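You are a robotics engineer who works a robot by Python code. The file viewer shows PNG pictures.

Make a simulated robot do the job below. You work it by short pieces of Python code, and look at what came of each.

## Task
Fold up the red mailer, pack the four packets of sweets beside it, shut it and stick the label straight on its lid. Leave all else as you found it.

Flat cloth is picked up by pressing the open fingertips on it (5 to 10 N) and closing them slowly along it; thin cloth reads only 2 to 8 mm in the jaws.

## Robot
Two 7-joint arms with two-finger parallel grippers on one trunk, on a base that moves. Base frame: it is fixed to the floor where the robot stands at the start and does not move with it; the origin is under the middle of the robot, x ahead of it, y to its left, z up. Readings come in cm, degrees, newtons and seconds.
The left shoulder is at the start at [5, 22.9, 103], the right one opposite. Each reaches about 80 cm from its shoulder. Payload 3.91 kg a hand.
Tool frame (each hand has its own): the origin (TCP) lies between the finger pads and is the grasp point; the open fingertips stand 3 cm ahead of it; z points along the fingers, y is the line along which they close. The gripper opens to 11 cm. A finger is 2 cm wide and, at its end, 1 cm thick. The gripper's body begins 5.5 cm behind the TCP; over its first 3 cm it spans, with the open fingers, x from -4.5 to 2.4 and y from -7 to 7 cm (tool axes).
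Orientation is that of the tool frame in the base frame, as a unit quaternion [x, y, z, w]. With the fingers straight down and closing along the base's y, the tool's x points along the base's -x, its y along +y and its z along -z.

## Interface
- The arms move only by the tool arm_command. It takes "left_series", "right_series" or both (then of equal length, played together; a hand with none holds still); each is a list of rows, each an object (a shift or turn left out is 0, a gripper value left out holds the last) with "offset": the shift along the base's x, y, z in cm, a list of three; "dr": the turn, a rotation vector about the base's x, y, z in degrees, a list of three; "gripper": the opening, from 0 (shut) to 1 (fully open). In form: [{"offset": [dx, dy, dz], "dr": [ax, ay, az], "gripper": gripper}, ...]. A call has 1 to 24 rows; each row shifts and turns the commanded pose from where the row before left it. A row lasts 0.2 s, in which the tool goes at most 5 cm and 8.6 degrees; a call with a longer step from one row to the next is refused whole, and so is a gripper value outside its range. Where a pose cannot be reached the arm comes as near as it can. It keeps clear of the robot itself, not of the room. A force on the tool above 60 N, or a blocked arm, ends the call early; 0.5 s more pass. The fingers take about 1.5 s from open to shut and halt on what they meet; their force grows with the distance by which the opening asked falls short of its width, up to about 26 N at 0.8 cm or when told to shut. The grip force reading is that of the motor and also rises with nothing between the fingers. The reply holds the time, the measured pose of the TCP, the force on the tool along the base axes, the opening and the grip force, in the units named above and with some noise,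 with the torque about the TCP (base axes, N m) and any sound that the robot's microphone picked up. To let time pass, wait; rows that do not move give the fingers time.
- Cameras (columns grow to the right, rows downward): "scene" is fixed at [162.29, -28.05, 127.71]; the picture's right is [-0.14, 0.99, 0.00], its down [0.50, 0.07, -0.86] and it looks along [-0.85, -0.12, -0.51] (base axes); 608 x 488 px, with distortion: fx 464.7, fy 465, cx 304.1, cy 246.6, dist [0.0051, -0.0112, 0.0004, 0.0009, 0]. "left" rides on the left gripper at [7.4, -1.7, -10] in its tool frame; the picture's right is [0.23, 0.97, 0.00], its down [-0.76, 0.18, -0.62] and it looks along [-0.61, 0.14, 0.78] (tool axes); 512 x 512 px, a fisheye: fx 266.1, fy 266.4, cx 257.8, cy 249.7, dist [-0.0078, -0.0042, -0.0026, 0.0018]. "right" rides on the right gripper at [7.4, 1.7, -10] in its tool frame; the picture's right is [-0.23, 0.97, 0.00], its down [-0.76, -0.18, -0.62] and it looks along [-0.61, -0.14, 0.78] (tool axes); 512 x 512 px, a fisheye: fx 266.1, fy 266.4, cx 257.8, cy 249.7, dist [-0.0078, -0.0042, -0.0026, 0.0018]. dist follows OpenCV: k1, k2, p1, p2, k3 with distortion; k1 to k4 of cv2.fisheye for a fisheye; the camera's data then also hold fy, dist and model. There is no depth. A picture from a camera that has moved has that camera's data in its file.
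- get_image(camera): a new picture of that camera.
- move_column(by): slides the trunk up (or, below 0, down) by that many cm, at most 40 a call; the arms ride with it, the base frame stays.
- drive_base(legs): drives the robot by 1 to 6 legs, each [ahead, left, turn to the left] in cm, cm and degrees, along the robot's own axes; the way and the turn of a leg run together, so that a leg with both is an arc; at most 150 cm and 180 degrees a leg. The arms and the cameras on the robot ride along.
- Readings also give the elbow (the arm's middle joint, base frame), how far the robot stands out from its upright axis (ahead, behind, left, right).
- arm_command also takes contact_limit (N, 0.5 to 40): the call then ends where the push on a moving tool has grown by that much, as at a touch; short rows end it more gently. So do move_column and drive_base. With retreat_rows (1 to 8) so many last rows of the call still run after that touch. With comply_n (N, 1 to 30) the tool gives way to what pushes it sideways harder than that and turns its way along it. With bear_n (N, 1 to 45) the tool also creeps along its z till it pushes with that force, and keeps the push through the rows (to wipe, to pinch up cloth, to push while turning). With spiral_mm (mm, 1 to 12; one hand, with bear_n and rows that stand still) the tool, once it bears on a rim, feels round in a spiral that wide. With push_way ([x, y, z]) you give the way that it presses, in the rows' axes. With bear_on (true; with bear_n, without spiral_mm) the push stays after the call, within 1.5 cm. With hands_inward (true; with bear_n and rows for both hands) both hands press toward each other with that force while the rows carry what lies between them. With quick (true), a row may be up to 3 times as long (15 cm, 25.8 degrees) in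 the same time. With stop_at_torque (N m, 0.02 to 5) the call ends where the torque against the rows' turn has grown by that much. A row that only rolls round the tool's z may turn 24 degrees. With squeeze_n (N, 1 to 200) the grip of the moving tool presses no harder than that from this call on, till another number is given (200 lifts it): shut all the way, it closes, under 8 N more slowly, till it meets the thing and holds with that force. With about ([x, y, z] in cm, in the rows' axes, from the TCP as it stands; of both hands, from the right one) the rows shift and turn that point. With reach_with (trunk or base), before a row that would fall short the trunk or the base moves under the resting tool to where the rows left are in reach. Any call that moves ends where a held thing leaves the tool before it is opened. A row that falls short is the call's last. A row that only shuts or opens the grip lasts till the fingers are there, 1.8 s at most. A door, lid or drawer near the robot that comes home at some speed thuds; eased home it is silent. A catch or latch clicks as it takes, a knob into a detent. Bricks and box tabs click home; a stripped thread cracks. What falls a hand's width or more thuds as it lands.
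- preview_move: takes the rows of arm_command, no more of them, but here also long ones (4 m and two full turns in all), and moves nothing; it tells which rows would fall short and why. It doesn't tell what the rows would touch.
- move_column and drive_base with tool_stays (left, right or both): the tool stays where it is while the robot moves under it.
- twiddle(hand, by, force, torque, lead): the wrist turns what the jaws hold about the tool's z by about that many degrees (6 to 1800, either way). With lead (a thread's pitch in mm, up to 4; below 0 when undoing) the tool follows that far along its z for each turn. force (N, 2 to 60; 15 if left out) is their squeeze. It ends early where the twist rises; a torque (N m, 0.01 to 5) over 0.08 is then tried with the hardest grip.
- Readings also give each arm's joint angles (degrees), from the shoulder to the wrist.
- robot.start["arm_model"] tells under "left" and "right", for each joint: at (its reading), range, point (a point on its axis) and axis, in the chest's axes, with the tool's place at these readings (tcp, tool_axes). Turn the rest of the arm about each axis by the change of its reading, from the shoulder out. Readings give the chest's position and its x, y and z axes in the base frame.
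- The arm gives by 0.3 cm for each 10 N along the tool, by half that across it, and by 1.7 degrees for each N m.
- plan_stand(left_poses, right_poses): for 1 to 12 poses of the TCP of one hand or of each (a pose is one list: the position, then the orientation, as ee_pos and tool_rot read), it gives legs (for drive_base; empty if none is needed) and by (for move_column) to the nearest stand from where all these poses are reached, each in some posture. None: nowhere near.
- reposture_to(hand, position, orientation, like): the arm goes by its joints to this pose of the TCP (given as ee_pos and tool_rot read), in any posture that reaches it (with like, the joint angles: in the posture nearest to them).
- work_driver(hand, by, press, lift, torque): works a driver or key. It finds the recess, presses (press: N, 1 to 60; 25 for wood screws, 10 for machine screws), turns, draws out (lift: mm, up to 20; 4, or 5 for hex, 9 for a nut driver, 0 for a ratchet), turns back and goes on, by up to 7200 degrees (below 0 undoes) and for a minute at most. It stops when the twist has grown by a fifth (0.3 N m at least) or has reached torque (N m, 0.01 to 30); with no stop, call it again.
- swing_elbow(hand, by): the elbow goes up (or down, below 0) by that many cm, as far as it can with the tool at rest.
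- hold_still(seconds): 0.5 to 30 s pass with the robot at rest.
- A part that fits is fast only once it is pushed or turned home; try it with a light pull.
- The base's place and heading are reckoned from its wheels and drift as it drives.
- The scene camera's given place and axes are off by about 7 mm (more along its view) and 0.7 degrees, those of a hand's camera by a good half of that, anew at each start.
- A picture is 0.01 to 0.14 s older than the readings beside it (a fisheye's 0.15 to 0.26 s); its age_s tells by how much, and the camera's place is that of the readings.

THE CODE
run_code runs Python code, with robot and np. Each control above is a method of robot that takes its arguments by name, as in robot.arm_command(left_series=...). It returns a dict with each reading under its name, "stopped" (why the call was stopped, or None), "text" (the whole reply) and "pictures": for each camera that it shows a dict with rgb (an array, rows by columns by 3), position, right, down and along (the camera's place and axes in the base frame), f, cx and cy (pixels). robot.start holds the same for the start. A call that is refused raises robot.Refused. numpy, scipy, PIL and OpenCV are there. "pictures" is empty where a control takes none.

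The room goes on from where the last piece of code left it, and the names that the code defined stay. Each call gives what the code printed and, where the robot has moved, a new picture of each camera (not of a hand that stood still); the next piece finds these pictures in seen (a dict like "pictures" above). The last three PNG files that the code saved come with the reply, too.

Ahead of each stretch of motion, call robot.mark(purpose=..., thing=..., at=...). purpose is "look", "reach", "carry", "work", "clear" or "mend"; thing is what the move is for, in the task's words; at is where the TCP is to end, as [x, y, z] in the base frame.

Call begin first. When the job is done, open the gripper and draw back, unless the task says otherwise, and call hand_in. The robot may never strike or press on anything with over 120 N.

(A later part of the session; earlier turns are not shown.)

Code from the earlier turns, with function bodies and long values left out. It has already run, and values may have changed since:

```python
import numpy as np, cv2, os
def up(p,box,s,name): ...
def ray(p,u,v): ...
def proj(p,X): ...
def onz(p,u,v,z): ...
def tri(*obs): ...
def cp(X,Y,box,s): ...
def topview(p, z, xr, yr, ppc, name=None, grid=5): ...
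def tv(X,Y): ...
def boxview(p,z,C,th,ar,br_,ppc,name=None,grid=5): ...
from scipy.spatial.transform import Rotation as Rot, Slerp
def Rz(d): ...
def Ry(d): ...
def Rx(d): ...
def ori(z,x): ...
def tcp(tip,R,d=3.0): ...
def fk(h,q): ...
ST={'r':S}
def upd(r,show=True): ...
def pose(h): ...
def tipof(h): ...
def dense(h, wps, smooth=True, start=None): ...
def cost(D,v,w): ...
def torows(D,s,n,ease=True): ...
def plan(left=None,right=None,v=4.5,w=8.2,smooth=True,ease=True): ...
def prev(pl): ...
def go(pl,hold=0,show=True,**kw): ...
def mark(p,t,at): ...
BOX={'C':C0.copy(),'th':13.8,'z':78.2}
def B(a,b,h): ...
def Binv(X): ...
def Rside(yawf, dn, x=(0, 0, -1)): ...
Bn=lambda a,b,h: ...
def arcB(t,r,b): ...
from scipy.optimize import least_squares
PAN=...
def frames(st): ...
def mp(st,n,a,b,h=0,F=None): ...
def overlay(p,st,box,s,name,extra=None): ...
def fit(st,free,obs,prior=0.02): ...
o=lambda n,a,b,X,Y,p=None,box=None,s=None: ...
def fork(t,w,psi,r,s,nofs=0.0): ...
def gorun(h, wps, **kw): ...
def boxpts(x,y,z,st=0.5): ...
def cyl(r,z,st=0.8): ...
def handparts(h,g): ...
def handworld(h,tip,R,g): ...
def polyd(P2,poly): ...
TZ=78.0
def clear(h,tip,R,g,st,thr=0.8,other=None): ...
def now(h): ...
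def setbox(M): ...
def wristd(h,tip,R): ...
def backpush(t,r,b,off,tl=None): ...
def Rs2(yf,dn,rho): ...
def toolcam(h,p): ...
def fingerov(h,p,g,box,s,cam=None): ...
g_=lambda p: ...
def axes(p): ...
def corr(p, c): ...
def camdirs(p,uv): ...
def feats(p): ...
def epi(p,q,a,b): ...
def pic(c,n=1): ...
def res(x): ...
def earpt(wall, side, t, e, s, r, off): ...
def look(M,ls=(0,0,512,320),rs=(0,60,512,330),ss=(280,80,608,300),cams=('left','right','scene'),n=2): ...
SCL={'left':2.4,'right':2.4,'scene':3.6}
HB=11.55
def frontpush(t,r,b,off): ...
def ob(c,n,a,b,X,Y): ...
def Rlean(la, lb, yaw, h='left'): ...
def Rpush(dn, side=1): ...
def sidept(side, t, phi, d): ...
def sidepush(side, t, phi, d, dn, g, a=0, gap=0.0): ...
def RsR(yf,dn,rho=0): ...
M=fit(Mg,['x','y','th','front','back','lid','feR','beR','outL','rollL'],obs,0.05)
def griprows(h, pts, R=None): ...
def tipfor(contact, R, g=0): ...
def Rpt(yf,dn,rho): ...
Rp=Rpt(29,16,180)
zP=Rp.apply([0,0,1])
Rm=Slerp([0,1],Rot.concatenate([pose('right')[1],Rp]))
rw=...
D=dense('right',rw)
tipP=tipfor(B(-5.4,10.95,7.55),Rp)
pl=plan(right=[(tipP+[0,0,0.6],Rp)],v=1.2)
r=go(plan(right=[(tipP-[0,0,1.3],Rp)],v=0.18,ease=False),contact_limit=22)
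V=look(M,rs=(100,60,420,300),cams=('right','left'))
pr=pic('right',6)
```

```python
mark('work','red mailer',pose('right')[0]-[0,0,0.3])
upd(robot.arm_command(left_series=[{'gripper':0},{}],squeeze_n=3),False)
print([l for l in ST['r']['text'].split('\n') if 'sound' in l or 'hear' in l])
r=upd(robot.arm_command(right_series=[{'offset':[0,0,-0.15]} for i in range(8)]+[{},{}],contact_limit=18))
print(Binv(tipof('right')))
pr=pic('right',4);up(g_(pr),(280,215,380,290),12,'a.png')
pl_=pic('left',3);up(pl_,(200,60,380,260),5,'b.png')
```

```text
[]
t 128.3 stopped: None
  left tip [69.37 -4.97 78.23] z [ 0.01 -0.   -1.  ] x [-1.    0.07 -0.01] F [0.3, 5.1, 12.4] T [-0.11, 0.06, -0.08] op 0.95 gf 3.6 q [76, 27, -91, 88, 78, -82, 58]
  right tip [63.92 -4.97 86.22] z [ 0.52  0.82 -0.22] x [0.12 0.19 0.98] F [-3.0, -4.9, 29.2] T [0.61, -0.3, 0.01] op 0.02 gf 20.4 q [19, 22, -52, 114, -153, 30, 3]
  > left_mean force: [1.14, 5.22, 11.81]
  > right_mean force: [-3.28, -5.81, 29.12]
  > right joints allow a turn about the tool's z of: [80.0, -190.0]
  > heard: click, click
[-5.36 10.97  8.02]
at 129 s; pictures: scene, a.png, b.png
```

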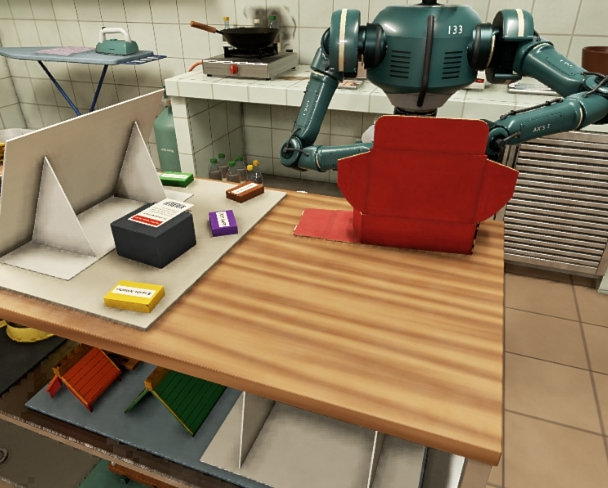

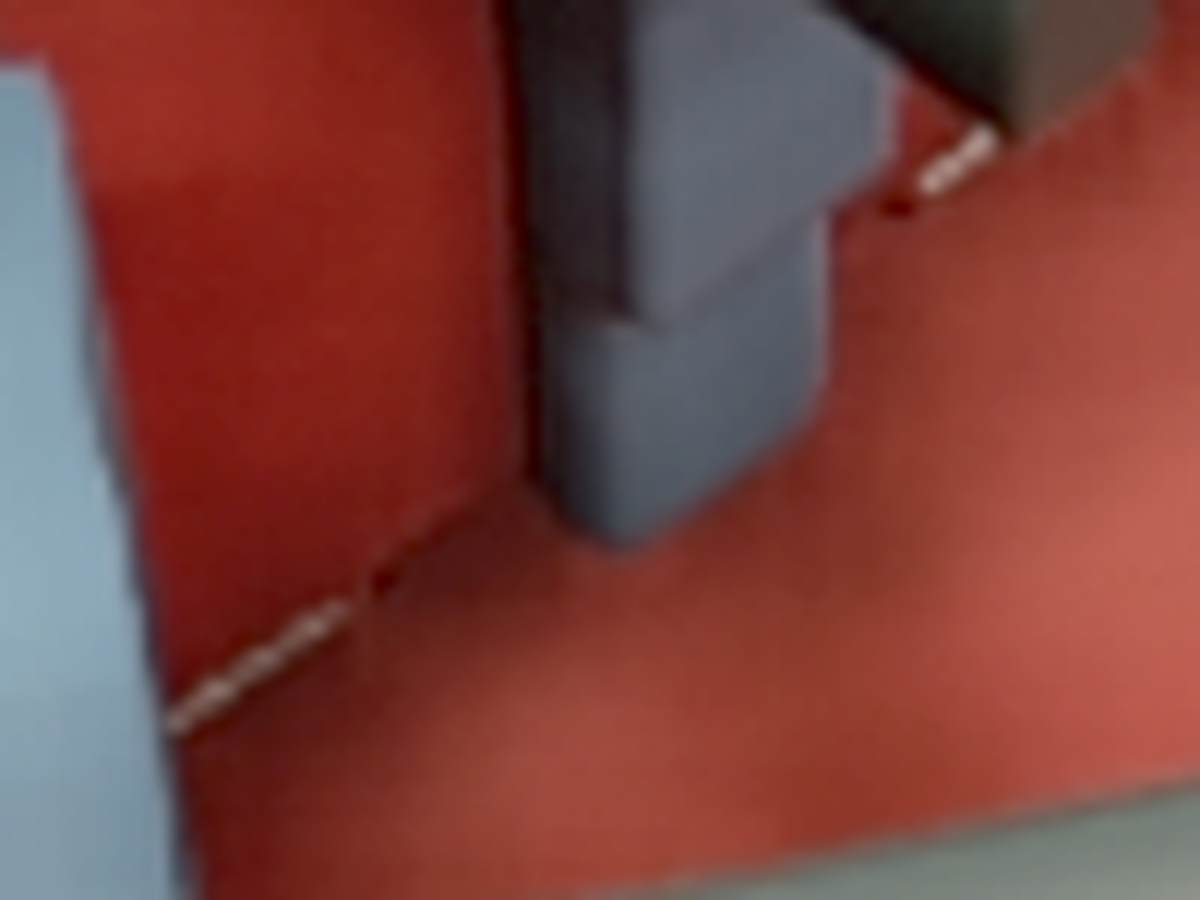

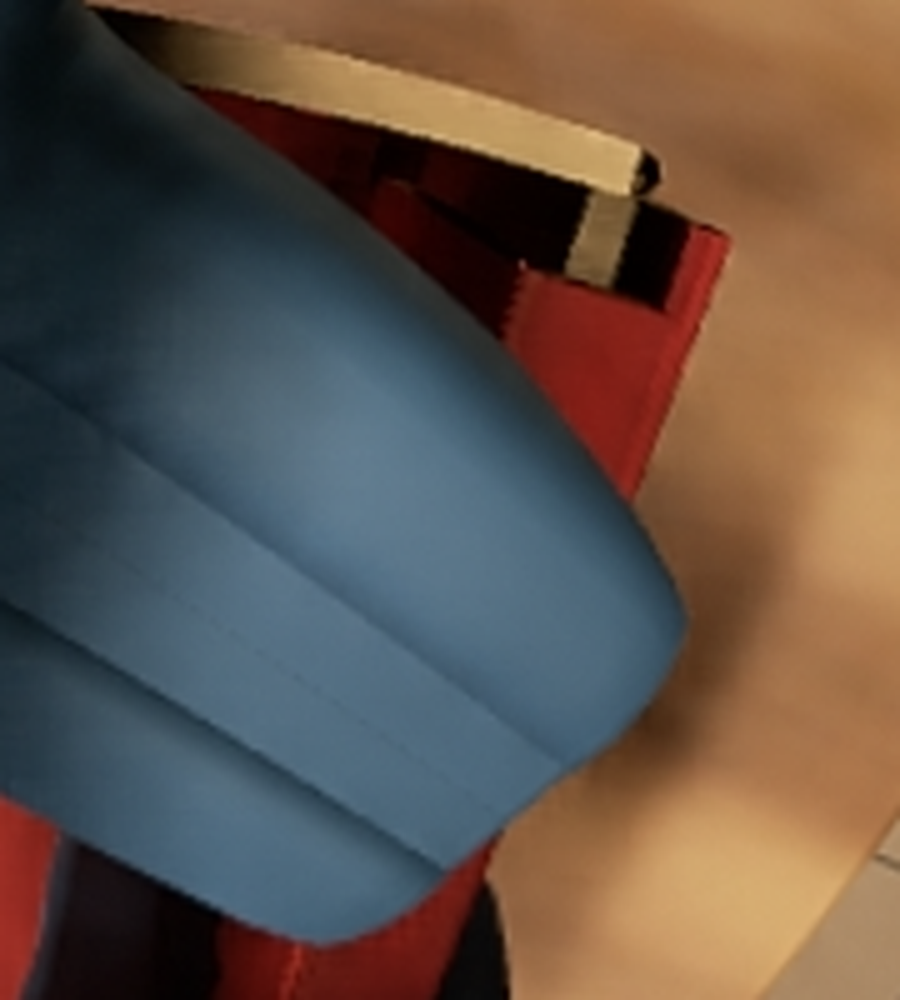

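```python
print(PAN)
S0=pic('scene',3); L0=pic('left',2); R0=pic('right',2)
from PIL import Image
Image.fromarray(S0['rgb'].astype(np.uint8)).resize((1216,976),Image.LANCZOS).save('s.png')
Image.fromarray(L0['rgb'].astype(np.uint8)).resize((900,900),Image.LANCZOS).save('l.png')
Image.fromarray(R0['rgb'].astype(np.uint8)).resize((900,900),Image.LANCZOS).save('r.png')
```

```text
{'base': (None, None, None, [(-7.4, -11.55), (7.4, -11.55), (7.4, 11.55), (-7.4, 11.55)]), 'front': ('base', (-7.4, 0), (0, 1), [(-7.4, -11.25), (-14.35, -11.25), (-14.35, 11.25), (-7.4, 11.25)]), 'back': ('base', (7.4, 0), (0, -1), [(7.4, -11.25), (14.45, -11.25), (14.45, 11.25), (7.4, 11.25)]), 'lid': ('back', (14.45, 0), (0, -1), [(14.45, -10.5), (28.85, -10.5), (28.85, 10.5), (14.45, 10.5)]), 'flap': ('lid', (28.85, 0), (0, -1), [(28.85, -10), (34.2, -10), (35.2, -8.8), (35.2, 8.8), (34.2, 10), (28.85, 10)]), 'feL': ('front', (0, 11.25), (1, 0), [(-7.65, 11.25), (-14.15, 11.25), (-13.95, 15.7), (-12.6, 18.25), (-7.65, 18.25)]), 'beL': ('back', (0, 11.25), (1, 0), [(7.65, 11.25), (14.2, 11.25), (14.0, 15.7), (12.7, 18.25), (7.65, 18.25)]), 'wingL': ('lid', (0, 10.5), (1, 0), [(14.6, 10.5), (14.9, 11.8), (17, 14.1), (21, 16.55), (26, 16.55), (28.2, 10.5)]), 'outL': ('base', (0, 11.55), (1, 0), [(-7.45, 11.55), (-7.45, 18.75), (7.45, 18.75), (7.45, 11.55)]), 'stripL': ('outL', (0, 18.75), (1, 0), [(-7, 18.75), (-7, 19.5), (7, 19.5), (7, 18.75)]), 'inL': ('stripL', (0, 19.5), (1, 0), [(-7, 19.5), (-6.85, 26.25), (6.85, 26.25), (7, 19.5)]), 'feR': ('front', (0, -11.25), (-1, 0), [(-7.65, -11.25), (-14.15, -11.25), (-13.95, -15.7), (-12.6, -18.25), (-7.65, -18.25)]), 'beR': ('back', (0, -11.25), (-1, 0), [(7.65, -11.25), (14.2, -11.25), (14.0, -15.7), (12.7, -18.25), (7.65, -18.25)]), 'wingR': ('lid',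 (0, -10.5), (-1, 0), [(14.6, -10.5), (14.9, -11.8), (17, -14.1), (21, -16.55), (26, -16.55), (28.2, -10.5)]), 'outR': ('base', (0, -11.55), (-1, 0), [(-7.45, -11.55), (-7.45, -18.75), (7.45, -18.75), (7.45, -11.55)]), 'stripR': ('outR', (0, -18.75), (-1, 0), [(-7, -18.75), (-7, -19.5), (7, -19.5), (7, -18.75)]), 'inR': ('stripR', (0, -19.5), (-1, 0), [(-7, -19.5), (-6.85, -26.25), (6.85, -26.25), (7, -19.5)])}
at 129 s; pictures: s.png, l.png, r.png
```

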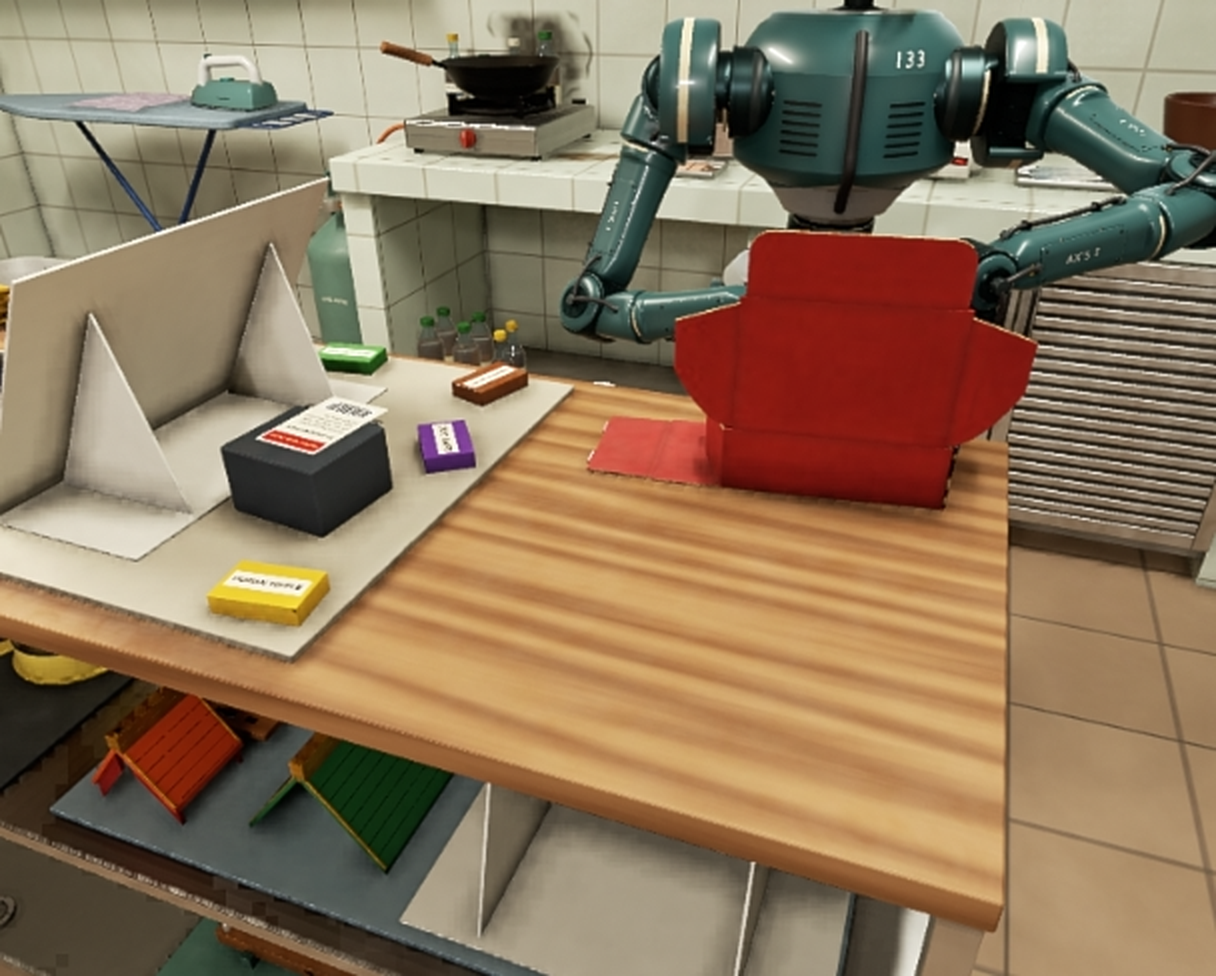

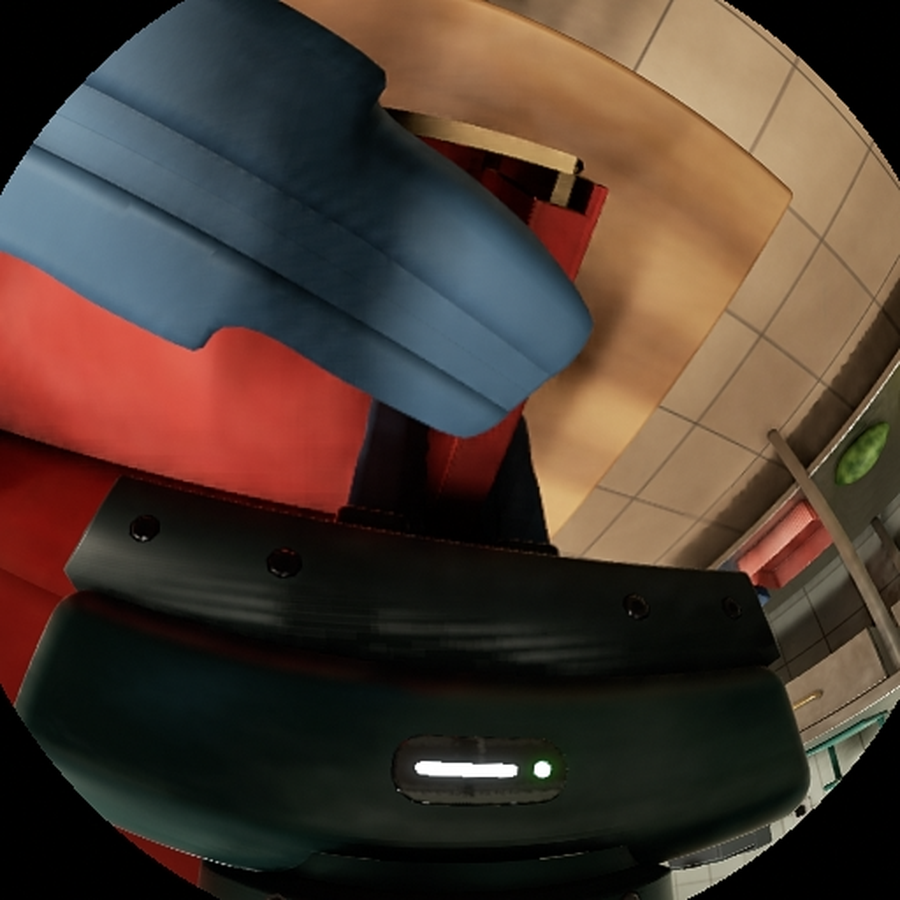

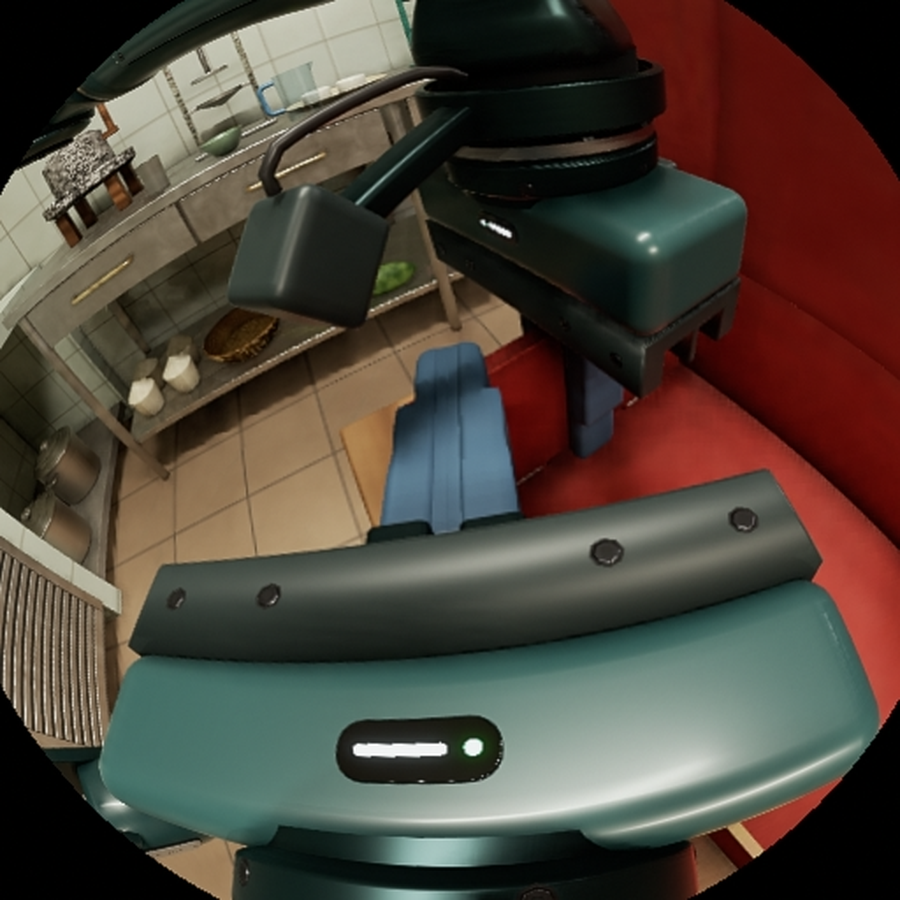

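```python
S0=pic('scene',8)
up(S0,(90,160,290,330),6,'a.png')
topview(S0,80.5,(40,112),(-92,-38),14,'b.png')
overlay(S0,M,(280,100,540,270),4.5,'c.png')
print(BOX,TZ,HB)
```

```text
{'C': array([ 68.58, -16.26]), 'th': -3.6221418651071167, 'z': 78.2} 78.0 11.55
at 129 s; pictures: a.png, b.png, c.png
```

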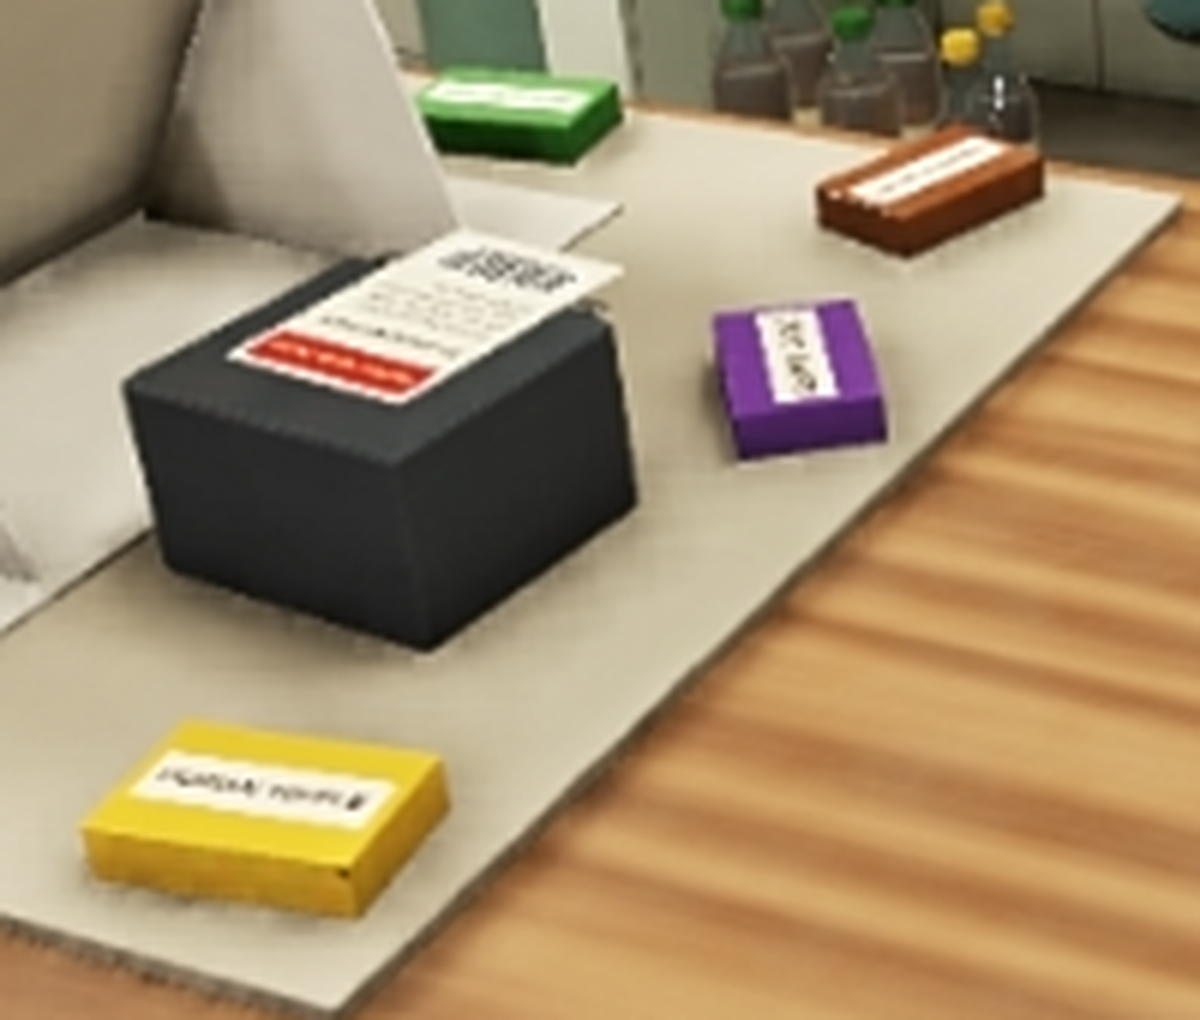

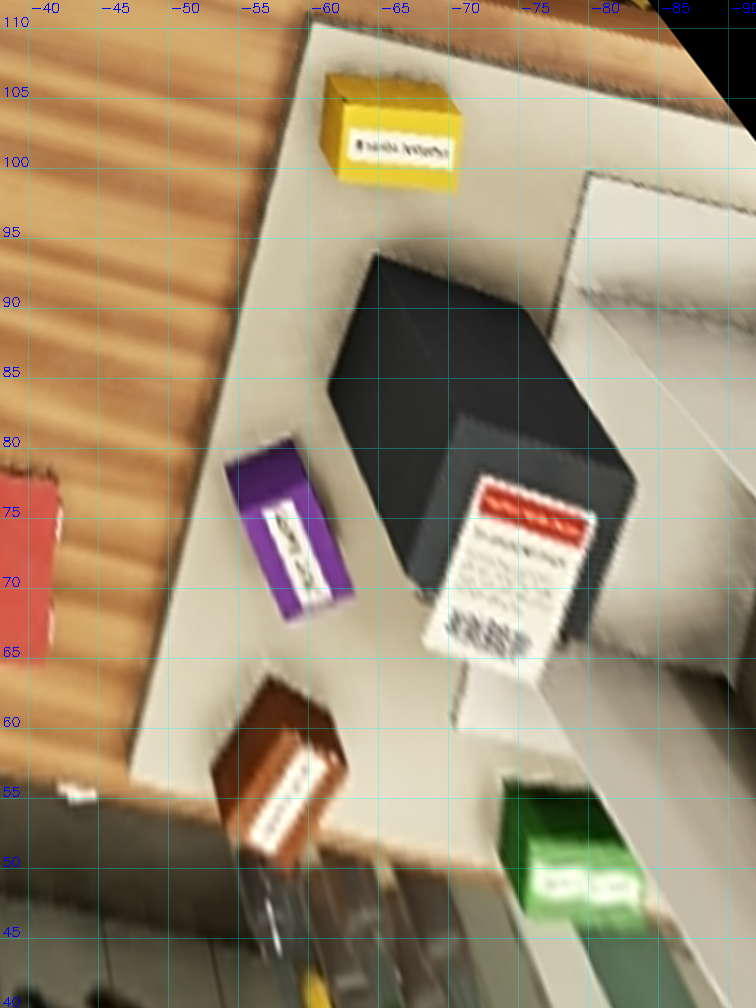

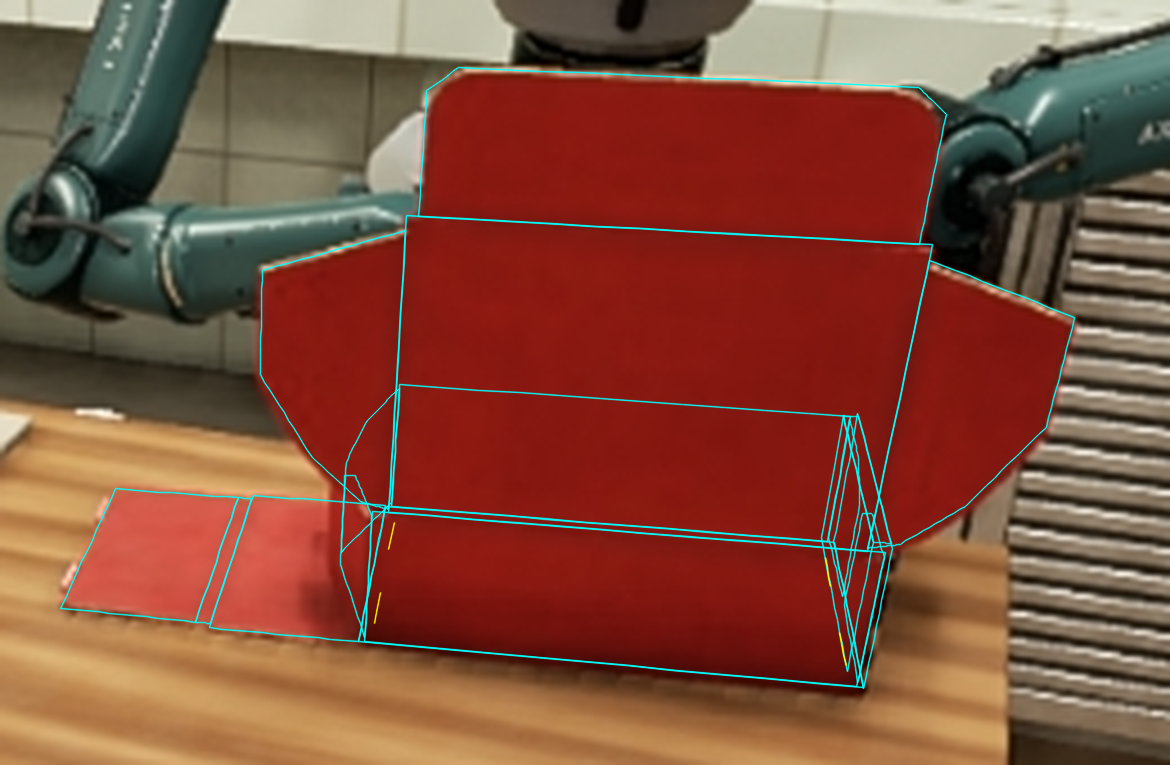

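```python
def cub(P):
    x,y,th,L,W,H,z=P
    return {(i,j,k):np.array([x,y,z])+Rz(th).apply([i*L/2,j*W/2,k*H]) for i in(1,-1) for j in(1,-1) for k in(0,1)}
def fitcub(P0,obs,free=(0,1,2,3,4,5)):
    def res(x):
        P=np.array(P0,float);P[list(free)]=x;C=cub(P)
        return np.concatenate([proj(p,C[k])[0]-uv for p,k,uv in obs]+[0.01*(x-np.array(P0,float)[list(free)])])
    o=least_squares(res,np.array(P0,float)[list(free)]);P=np.array(P0,float);P[list(free)]=o.x
    print(np.round(P,2),'rms',np.sqrt(np.mean(res(o.x)[:2*len(obs)]**2)).round(2));return P
c_=lambda X,Y:np.array(cp(X,Y,(90,160),6))
SO={'purple':[((-1,-1,1),714,315),((-1,1,1),853,299),((1,1,1),883,399),((1,-1,1),733,418),((1,-1,0),737,459),((1,1,0),886,442)],
'brown':[((1,-1,1),817,186),((-1,-1,1),952,123),((-1,1,1),1043,152),((1,1,1),905,218),((1,-1,0),819,222),((1,1,0),907,255),((-1,1,0),1045,193)],
'yellow':[((-1,1,1),188,721),((1,1,1),441,756),((1,-1,1),353,872),((-1,-1,1),81,827),((-1,-1,0),92,876),((1,-1,0),359,918),((1,1,0),449,803)],
'green':[((-1,1,1),448,66),((1,1,1),617,80),((1,-1,1),571,124),((1,-1,0),573,162),((1,1,0),622,118)],
'disp':[((1,-1,1),122,384),((1,1,1),397,464),((-1,1,1),612,315),((-1,-1,1),352,253),((1,-1,0),166,570),((1,1,0),428,651),((-1,1,0),636,502)]}
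P0={'purple':(72.5,-58.5,22,8.5,5.5,2.2,78.3),'brown':(55.5,-58,-35,8.5,5.5,2.2,78.3),'yellow':(102,-66,90,8.5,5.5,2.2,78.3),'green':(49,-80,90,8.5,5.5,2.2,78.3),'disp':(85,-67,-18,12,11,8,78.3)}
OB={}
for k in SO:
    print(k,end=' ');OB[k]=fitcub(P0[k],[(S0,c,c_(X,Y)) for c,X,Y in SO[k]])
zt=OB['disp'][5]+78.3
for X,Y in((226,356),(393,405),(626,268),(462,228)): print(onz(S0,*c_(X,Y),zt))
def obclear(h,tip,R,g,thr=2.0,skip=()):
    out=[]
    for k,P in handworld(h,tip,R,g).items():
        for n,(x,y,th,L,W,H,z) in OB.items():
            if n in skip: continue
            Q=Rz(-th).apply(P-[x,y,z+H/2]);d=np.linalg.norm(np.maximum(np.abs(Q)-[L/2,W/2,H/2],0),axis=1).min()
            if d<thr: out.append('%s/%s %.1f'%(k,n,d))
    return out
def tilted(M,tau,pb=13.0,ph=0.0,lift=0):
    Rw=Rz(BOX['th'])*Rx(-tau)*Rz(-BOX['th']);piv=B(0,pb,ph);s=dict(M)
    c=piv+Rw.apply(np.array([M['x'],M['y'],M['z']])-piv)+[0,0,lift]
    s.update(x=c[0],y=c[1],z=c[2],roll=-tau);return s,Rw,piv
Mt,Rw,piv=tilted(M,13);Mt['outR']=-3
print('panel end',Binv(mp(Mt,'inR',0,-26.25)))
print(Binv(tipof('left')),Binv(tipof('right')))
for bb,hh in((-30,7.2),(-27,5.8),(-24,4.3),(-22.3,3.7)):
    print(bb,clear('right',B(0,bb,hh),Rpush(26,-1),0,Mt,thr=2),obclear('right',B(0,bb,hh),Rpush(26,-1),0,3),wristd('right',B(0,bb,hh),Rpush(26,-1)))
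```

```text
purple [ 71.72 -59.5   22.38   8.78   5.46   1.75  78.3 ] rms 0.1
brown [ 53.78 -58.79 -30.61   8.44   5.45   1.8   78.3 ] rms 0.2
yellow [100.87 -66.94  84.78   8.55   5.54   1.7   78.3 ] rms 0.35
green [ 47.84 -80.33  85.92   8.58   5.35   1.89  78.3 ] rms 0.17
disp [ 83.46 -70.28 -18.41  10.97  11.71   7.24  78.3 ] rms 0.45
[ 84.44 -75.    85.54]
[ 87.12 -67.92  85.54]
[ 76.14 -63.89  85.54]
[ 73.53 -71.11  85.54]
panel end [ -0.   -25.4    8.08]
[ 0.07 11.31  0.03] [-5.36 10.97  8.02]
-30 [] [] 51.2
-27 ['f+/inR 1.6'] [] 50.2
-24 ['f+/inR 1.0'] [] 49.5
-22.3 ['f+/inR 0.7'] [] 49.1
at 129 s; pictures: none, as the robot has not moved
```

```python
Rs_=Rpush(26,-1)
mark('reach','right side wall of the red mailer',tcp(B(0,-30,7.2),Rs_))
zr=pose('right')[1].apply([0,0,1]);bk=-np.r_[zr[:2],0]/np.linalg.norm(zr[:2])
rr=[{'offset':[0,0,2.2]},{'offset':(bk*2.5+[0,0,0.5]).tolist()},{'offset':(bk*4+[0,0,1.0]).tolist()}]
ll=[{'offset':[0,0,0.15],'gripper':0},{'offset':[0,0,0.1]},{'offset':[0,0,0.05]}]
r=upd(robot.arm_command(left_series=ll,right_series=rr,squeeze_n=15))
print(Binv(tipof('left')),Binv(tipof('right')))
R0_=pose('right')[1];sl=Slerp([0,1],Rot.concatenate([R0_,Rs_]))
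wp=[(B(-10,-8,13),sl(0.3)),(B(-7,-22,13.5),sl(0.7)),(B(-1.5,-29.5,9.5),sl(0.95)),(B(0,-30,7.2),Rs_)]
pl=plan(right=wp);n=len(pl['right_series'])
tl,Rl=tipof('left'),pose('left')[1]
def tiltrows(t0,t1,n,lift=0,g=None):
    # left hand rows that roll the box about its left bottom edge
    rows=[];f=(1-np.cos(np.linspace(0,np.pi,n+1)))/2;P=[]
    for x in f:
        Rw=Rz(BOX['th'])*Rx(-(t1-t0)*x)*Rz(-BOX['th']);P.append((piv+Rw.apply(pose('left')[0]-piv)+[0,0,lift*x],Rw))
    for (p0,R0),(p1,R1) in zip(P,P[1:]): rows.append({'offset':(p1-p0).tolist(),'dr':(R1*R0.inv()).as_rotvec(degrees=True).tolist()})
    return rows
pl['left_series']=[{} for i in range(n-5)]+tiltrows(0,13,5,0.2)
prev(pl)
D=dense('right',wp)
for i in range(0,600,50): print(i,np.round(Binv(D[0][i]+D[1][i].apply([0,0,3])),1),clear('right',D[0][i]+D[1][i].apply([0,0,3]),D[1][i],0,M if i<300 else Mt,thr=1.5,other=now('left')),obclear('right',D[0][i]+D[1][i].apply([0,0,3]),D[1][i],0,3))
```

```text
t 130.1 stopped: None
  left tip [69.31 -5.07 78.26] z [ 0.01 -0.   -1.  ] x [-1.    0.07 -0.01] F [-1.9, 1.6, 8.4] T [-0.12, -0.19, 0.02] op 0.96 gf 14.6 q [76, 27, -91, 88, 78, -82, 59]
  right tip [ 60.69 -10.32  88.12] z [ 0.52  0.81 -0.28] x [0.15 0.23 0.96] F [-0.4, 0.8, -1.6] T [-0.02, 0.05, -0.02] op 0.02 gf 20.6 q [14, 32, -47, 128, -150, 36, 5]
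  > left joints allow a turn about the tool's z of: [230.0, -130.0]
  > right joints allow a turn about the tool's z of: [100.0, -200.0]
[ 0.02 11.21  0.06] [-8.25  5.43  9.92]
rows 14 | every row is in reach
0 [-8.3  5.4  9.9] ['hands 2.1'] []
50 [-9.1  1.4 11.1] [] []
100 [-9.8 -2.4 12.1] [] []
150 [-10.   -6.   12.8] [] []
200 [-9.9 -9.3 13.1] [] []
250 [ -9.5 -12.4  13.2] [] []
300 [ -8.9 -15.4  13.4] [] []
350 [ -8.2 -18.2  13.5] [] []
400 [ -7.3 -21.   13.5] [] []
450 [ -6.3 -23.8  13.3] [] []
500 [ -4.5 -26.6  12.2] [] []
550 [ -2.3 -28.9  10.3] [] []
at 130 s; pictures: scene, right
```

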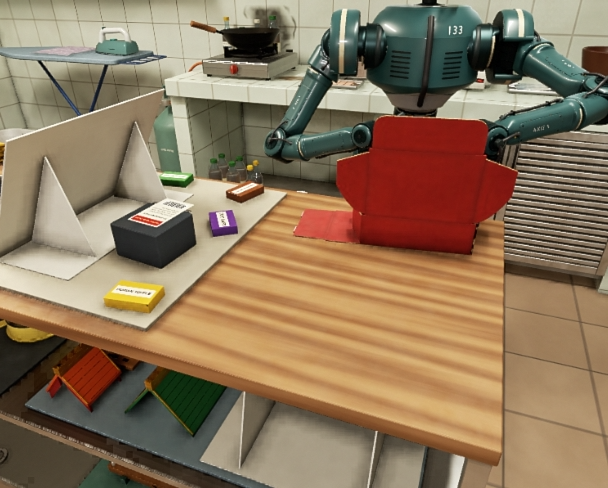

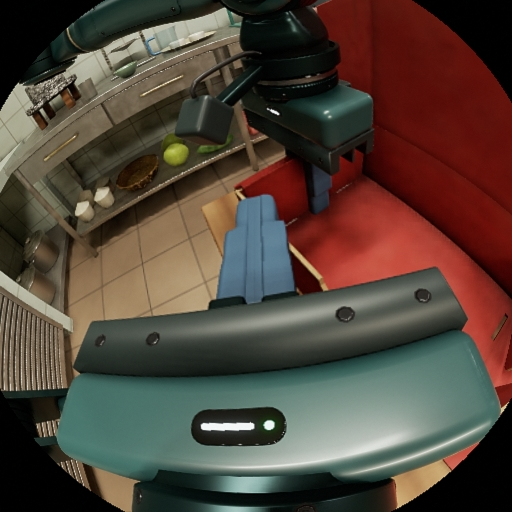

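```python
tr=tiltrows(0,13,5,0.15)
pre=[{} for i in range(n-5)];pre[-1]={'offset':[0,0,0.25]}
pl['left_series']=pre+tr
r=go(pl)
print(Binv(tipof('left')),Binv(tipof('right')))
Mt,Rw,_=tilted(M,13,lift=0.15);Mt['outR']=-3
SCL['scene']=4
V=look(Mt,ss=(260,90,560,280),rs=(0,0,512,330))
```

```text
t 135.2 stopped: None
  left tip [69.22 -5.01 78.66] z [-0.02 -0.22 -0.98] x [-1.    0.07  0.  ] F [-0.1, 0.3, -0.3] T [0.09, -0.01, -0.01] op 0.94 gf 14.8 q [72, 34, -86, 91, 83, -75, 52]
  right tip [ 66.8  -46.28  85.3 ] z [ 0.06  0.9  -0.44] x [-1.    0.06 -0.  ] F [-0.2, -0.1, -0.3] T [0.02, 0.02, -0.01] op 0.02 gf 20.5 q [24, 32, 16, 74, -90, 114, -172]
  > left joints allow a turn about the tool's z of: [220.0, -120.0]
  > right joints allow a turn about the tool's z of: [340.0, 0.0]
[-0.08 11.26  0.46] [  0.12 -30.07   7.1 ]
at 135 s; pictures: scene, right, left, a.png, b.png, c.png
```

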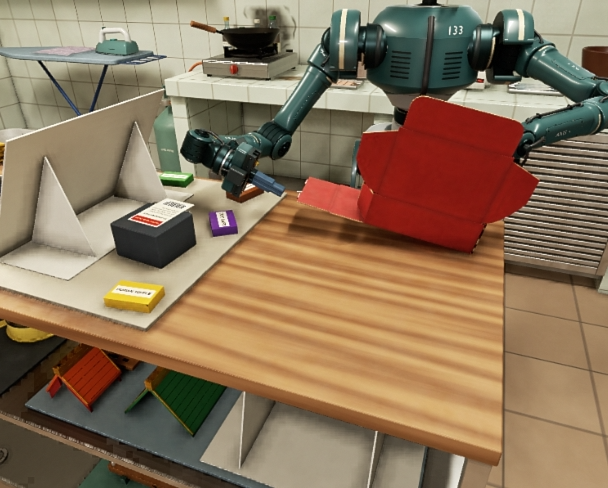

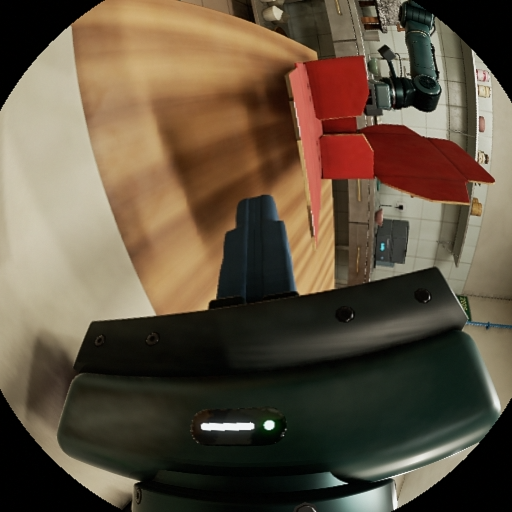

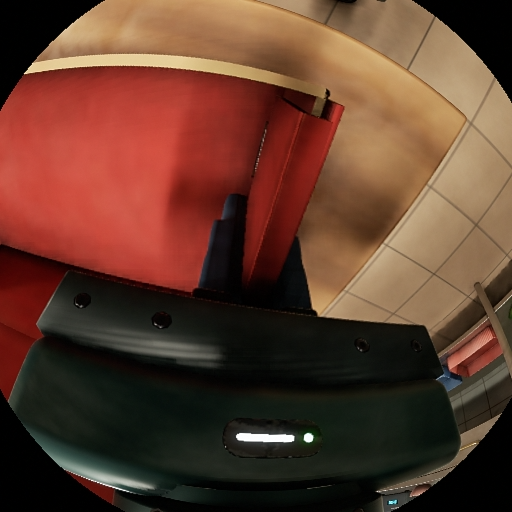

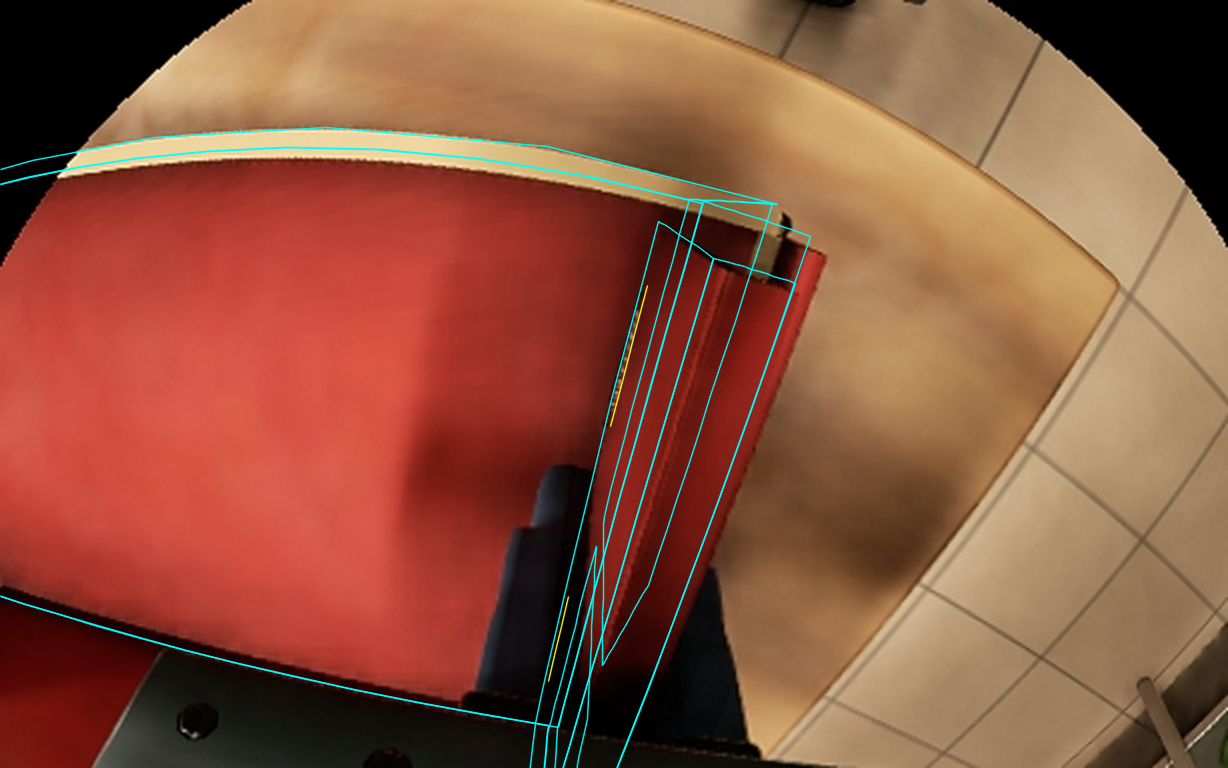

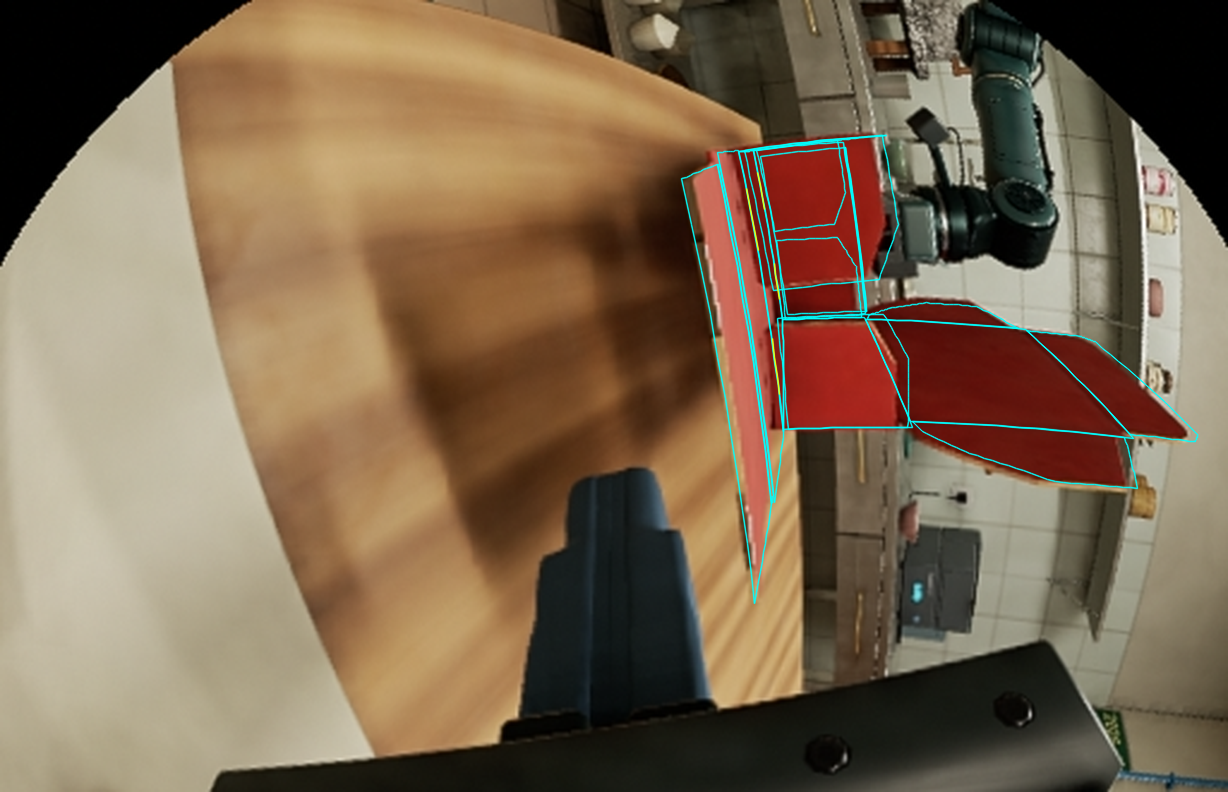

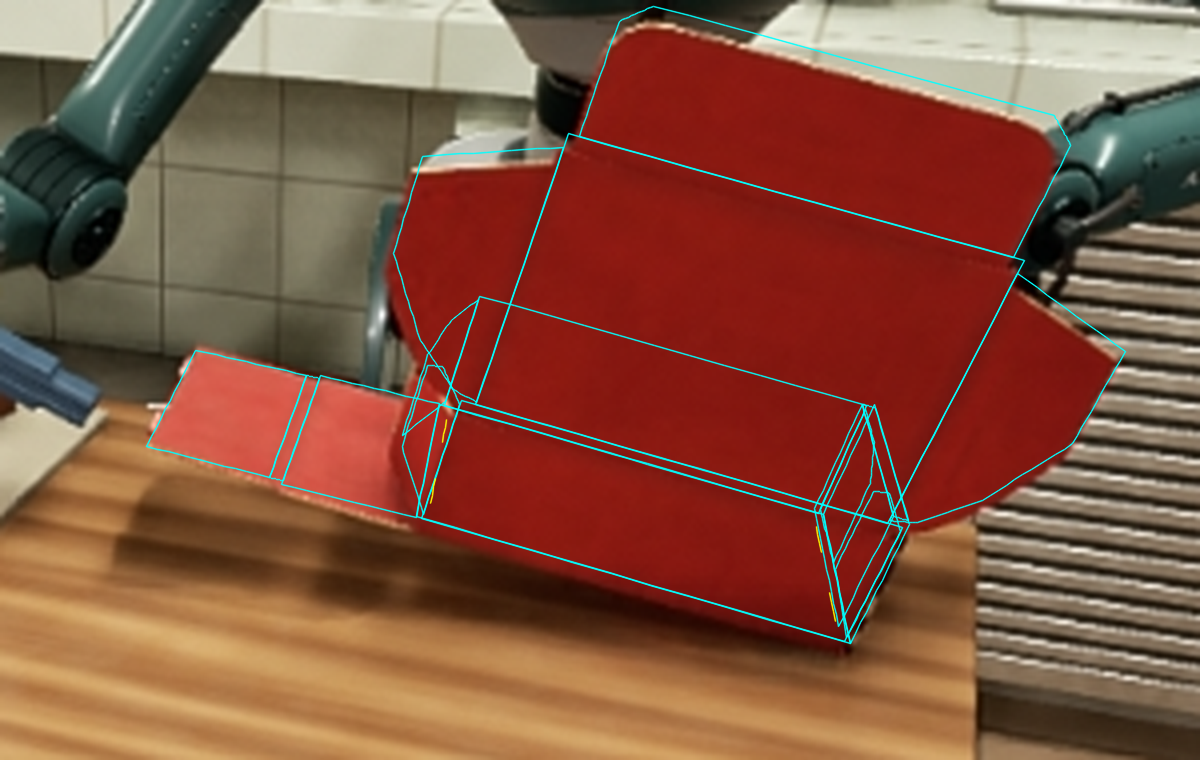

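```python
seq1=[(35,8,3.2,42),(55,10,3.3,54),(75,10,3.5,66),(90,10,3.8,76)]
seq2=[(92,35,4.2,82,1.5),(92,60,4.3,86,3.4),(91,85,4.2,88,5.0)]
scoop=[(B(0,-26.5,5.4),Rpush(27,-1),0),(B(0,-22.3,4.0),Rpush(30,-1),0)]
full=scoop+[sidepush(-1,*s,0) for s in seq1]+[sidepush(-1,*s) for s in seq2]+[(B(0,-9.75,3.3),Rpush(90,-1),5),(B(0,-11.3,0.5),Rpush(90,-1),1)]
for w in full: print(np.round(Binv(w[0]),2),wristd('right',w[0],w[1]))
pl=plan(right=full);prev(pl)
r_=robot.preview_move(right_series=plan(right=scoop)['right_series']);print(r_.keys(),r_['text'])
print([ (j['at'],j['range']) for j in robot.start['arm_model']['right']['joints']] if 'joints' in robot.start['arm_model']['right'] else robot.start['arm_model']['right'])
```

```text
[  0.  -26.5   5.4] 49.7
[  0.  -22.3   4. ] 47.9
[  0.   -21.24   5.82] 44.8
[ -0.   -18.53   8.82] 42.0
[  0.   -15.06  10.75] 40.9
[ -0.   -12.09  11.5 ] 41.4
[  0.   -10.49  11.19] 42.1
[-0.   -9.94  9.93] 42.7
[ -0.   -10.24   8.21] 42.9
[-0.   -9.75  3.3 ] 43.9
[  0.  -11.3   0.5] 44.0
rows 16 | every row is in reach
dict_keys(['stopped', 'text', 'every row is in reach', 'pictures']) every row is in reach
{'at': [100.42, 61.22, -67.37, 117.53, -69.3, 115.16, -118.01], 'range': [[-66.0, 170.0], [-23.0, 147.0], [-147.0, 147.0], [2.0, 144.0], [-164.0, 164.0], [-115.0, 115.0], [-172.0, 172.0]], 'point': [[5.0, -16.46, 0.0], [5.0, -22.9, 0.0], [9.4, -31.05, 0.81], [21.13, -49.18, 3.75], [26.72, -42.65, 8.47], [35.39, -26.35, 17.14], [35.39, -26.35, 11.64]], 'axis': [[0.0, -1.0, 0.0], [0.1809, 0.0, -0.9835], [0.4735, -0.8765, 0.0871], [-0.4987, -0.1853, 0.8467], [0.4249, 0.7992, 0.4251], [-0.883, 0.4694, 0.0001], [-0.0001, 0.0, -1.0]], 'slides': [False, False, False, False, False, False, False], 'tcp': [35.39, -26.35, -1.86], 'tool_axes': [[-1.0,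 -0.0002, 0.0001], [-0.0002, 1.0, 0.0], [-0.0001, 0.0, -1.0]]}
at 135 s; pictures: scene
```

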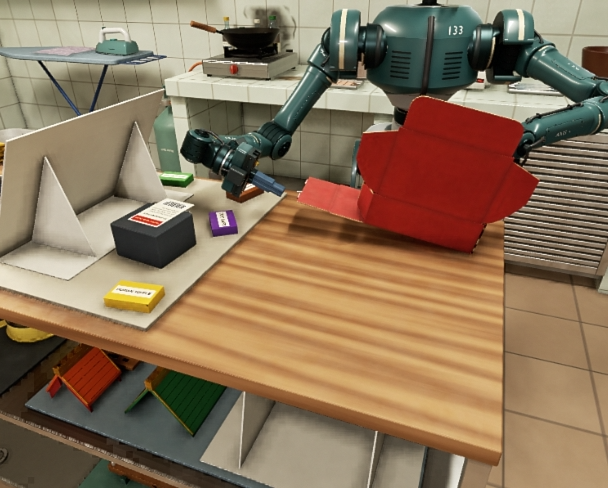

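```python
Rs_=Rpush(27,-1)
scoop=[(B(0,-26.5,5.2),Rs_),(B(0,-23.6,3.95),Rs_),(B(0,-21.3,4.0),Rs_)]
mark('reach','right side wall of the red mailer',tcp(scoop[-1][0],Rs_))
pl=plan(right=scoop,v=2.5);n=len(pl['right_series'])
pl['right_series']+=[{},{}]
pl['left_series']=[{} for i in range(n-1)]+tiltrows(13,9,3,-0.1)
prev(pl)
r=go(pl)
print(Binv(tipof('left')),Binv(tipof('right')))
Mt,Rw,_=tilted(M,9,lift=0.05);Mt['outR']=8;Mt['rollR']=4
V=look(Mt,ss=(260,90,560,280),rs=(0,0,512,330),cams=('right','scene'))
```

```text
rows 7 | every row is in reach
t 137.6 stopped: None
  left tip [69.15 -5.02 78.39] z [-0.01 -0.16 -0.99] x [-1.    0.07 -0.  ] F [0.1, 1.1, 1.1] T [-0.02, -0.03, -0.01] op 0.9 gf 15.0 q [73, 32, -87, 91, 81, -77, 54]
  right tip [ 67.09 -37.62  82.22] z [ 0.06  0.89 -0.46] x [-1.    0.07 -0.  ] F [1.0, 0.1, -0.5] T [-0.02, 0.0, -0.03] op 0.02 gf 20.8 q [18, 32, 1, 84, -86, 96, -168]
  > left joints allow a turn about the tool's z of: [220.0, -120.0]
  > right joints allow a turn about the tool's z of: [340.0, 0.0]
[-0.14 11.25  0.19] [ -0.14 -21.41   4.02]
at 138 s; pictures: scene, right, left, b.png, c.png
```

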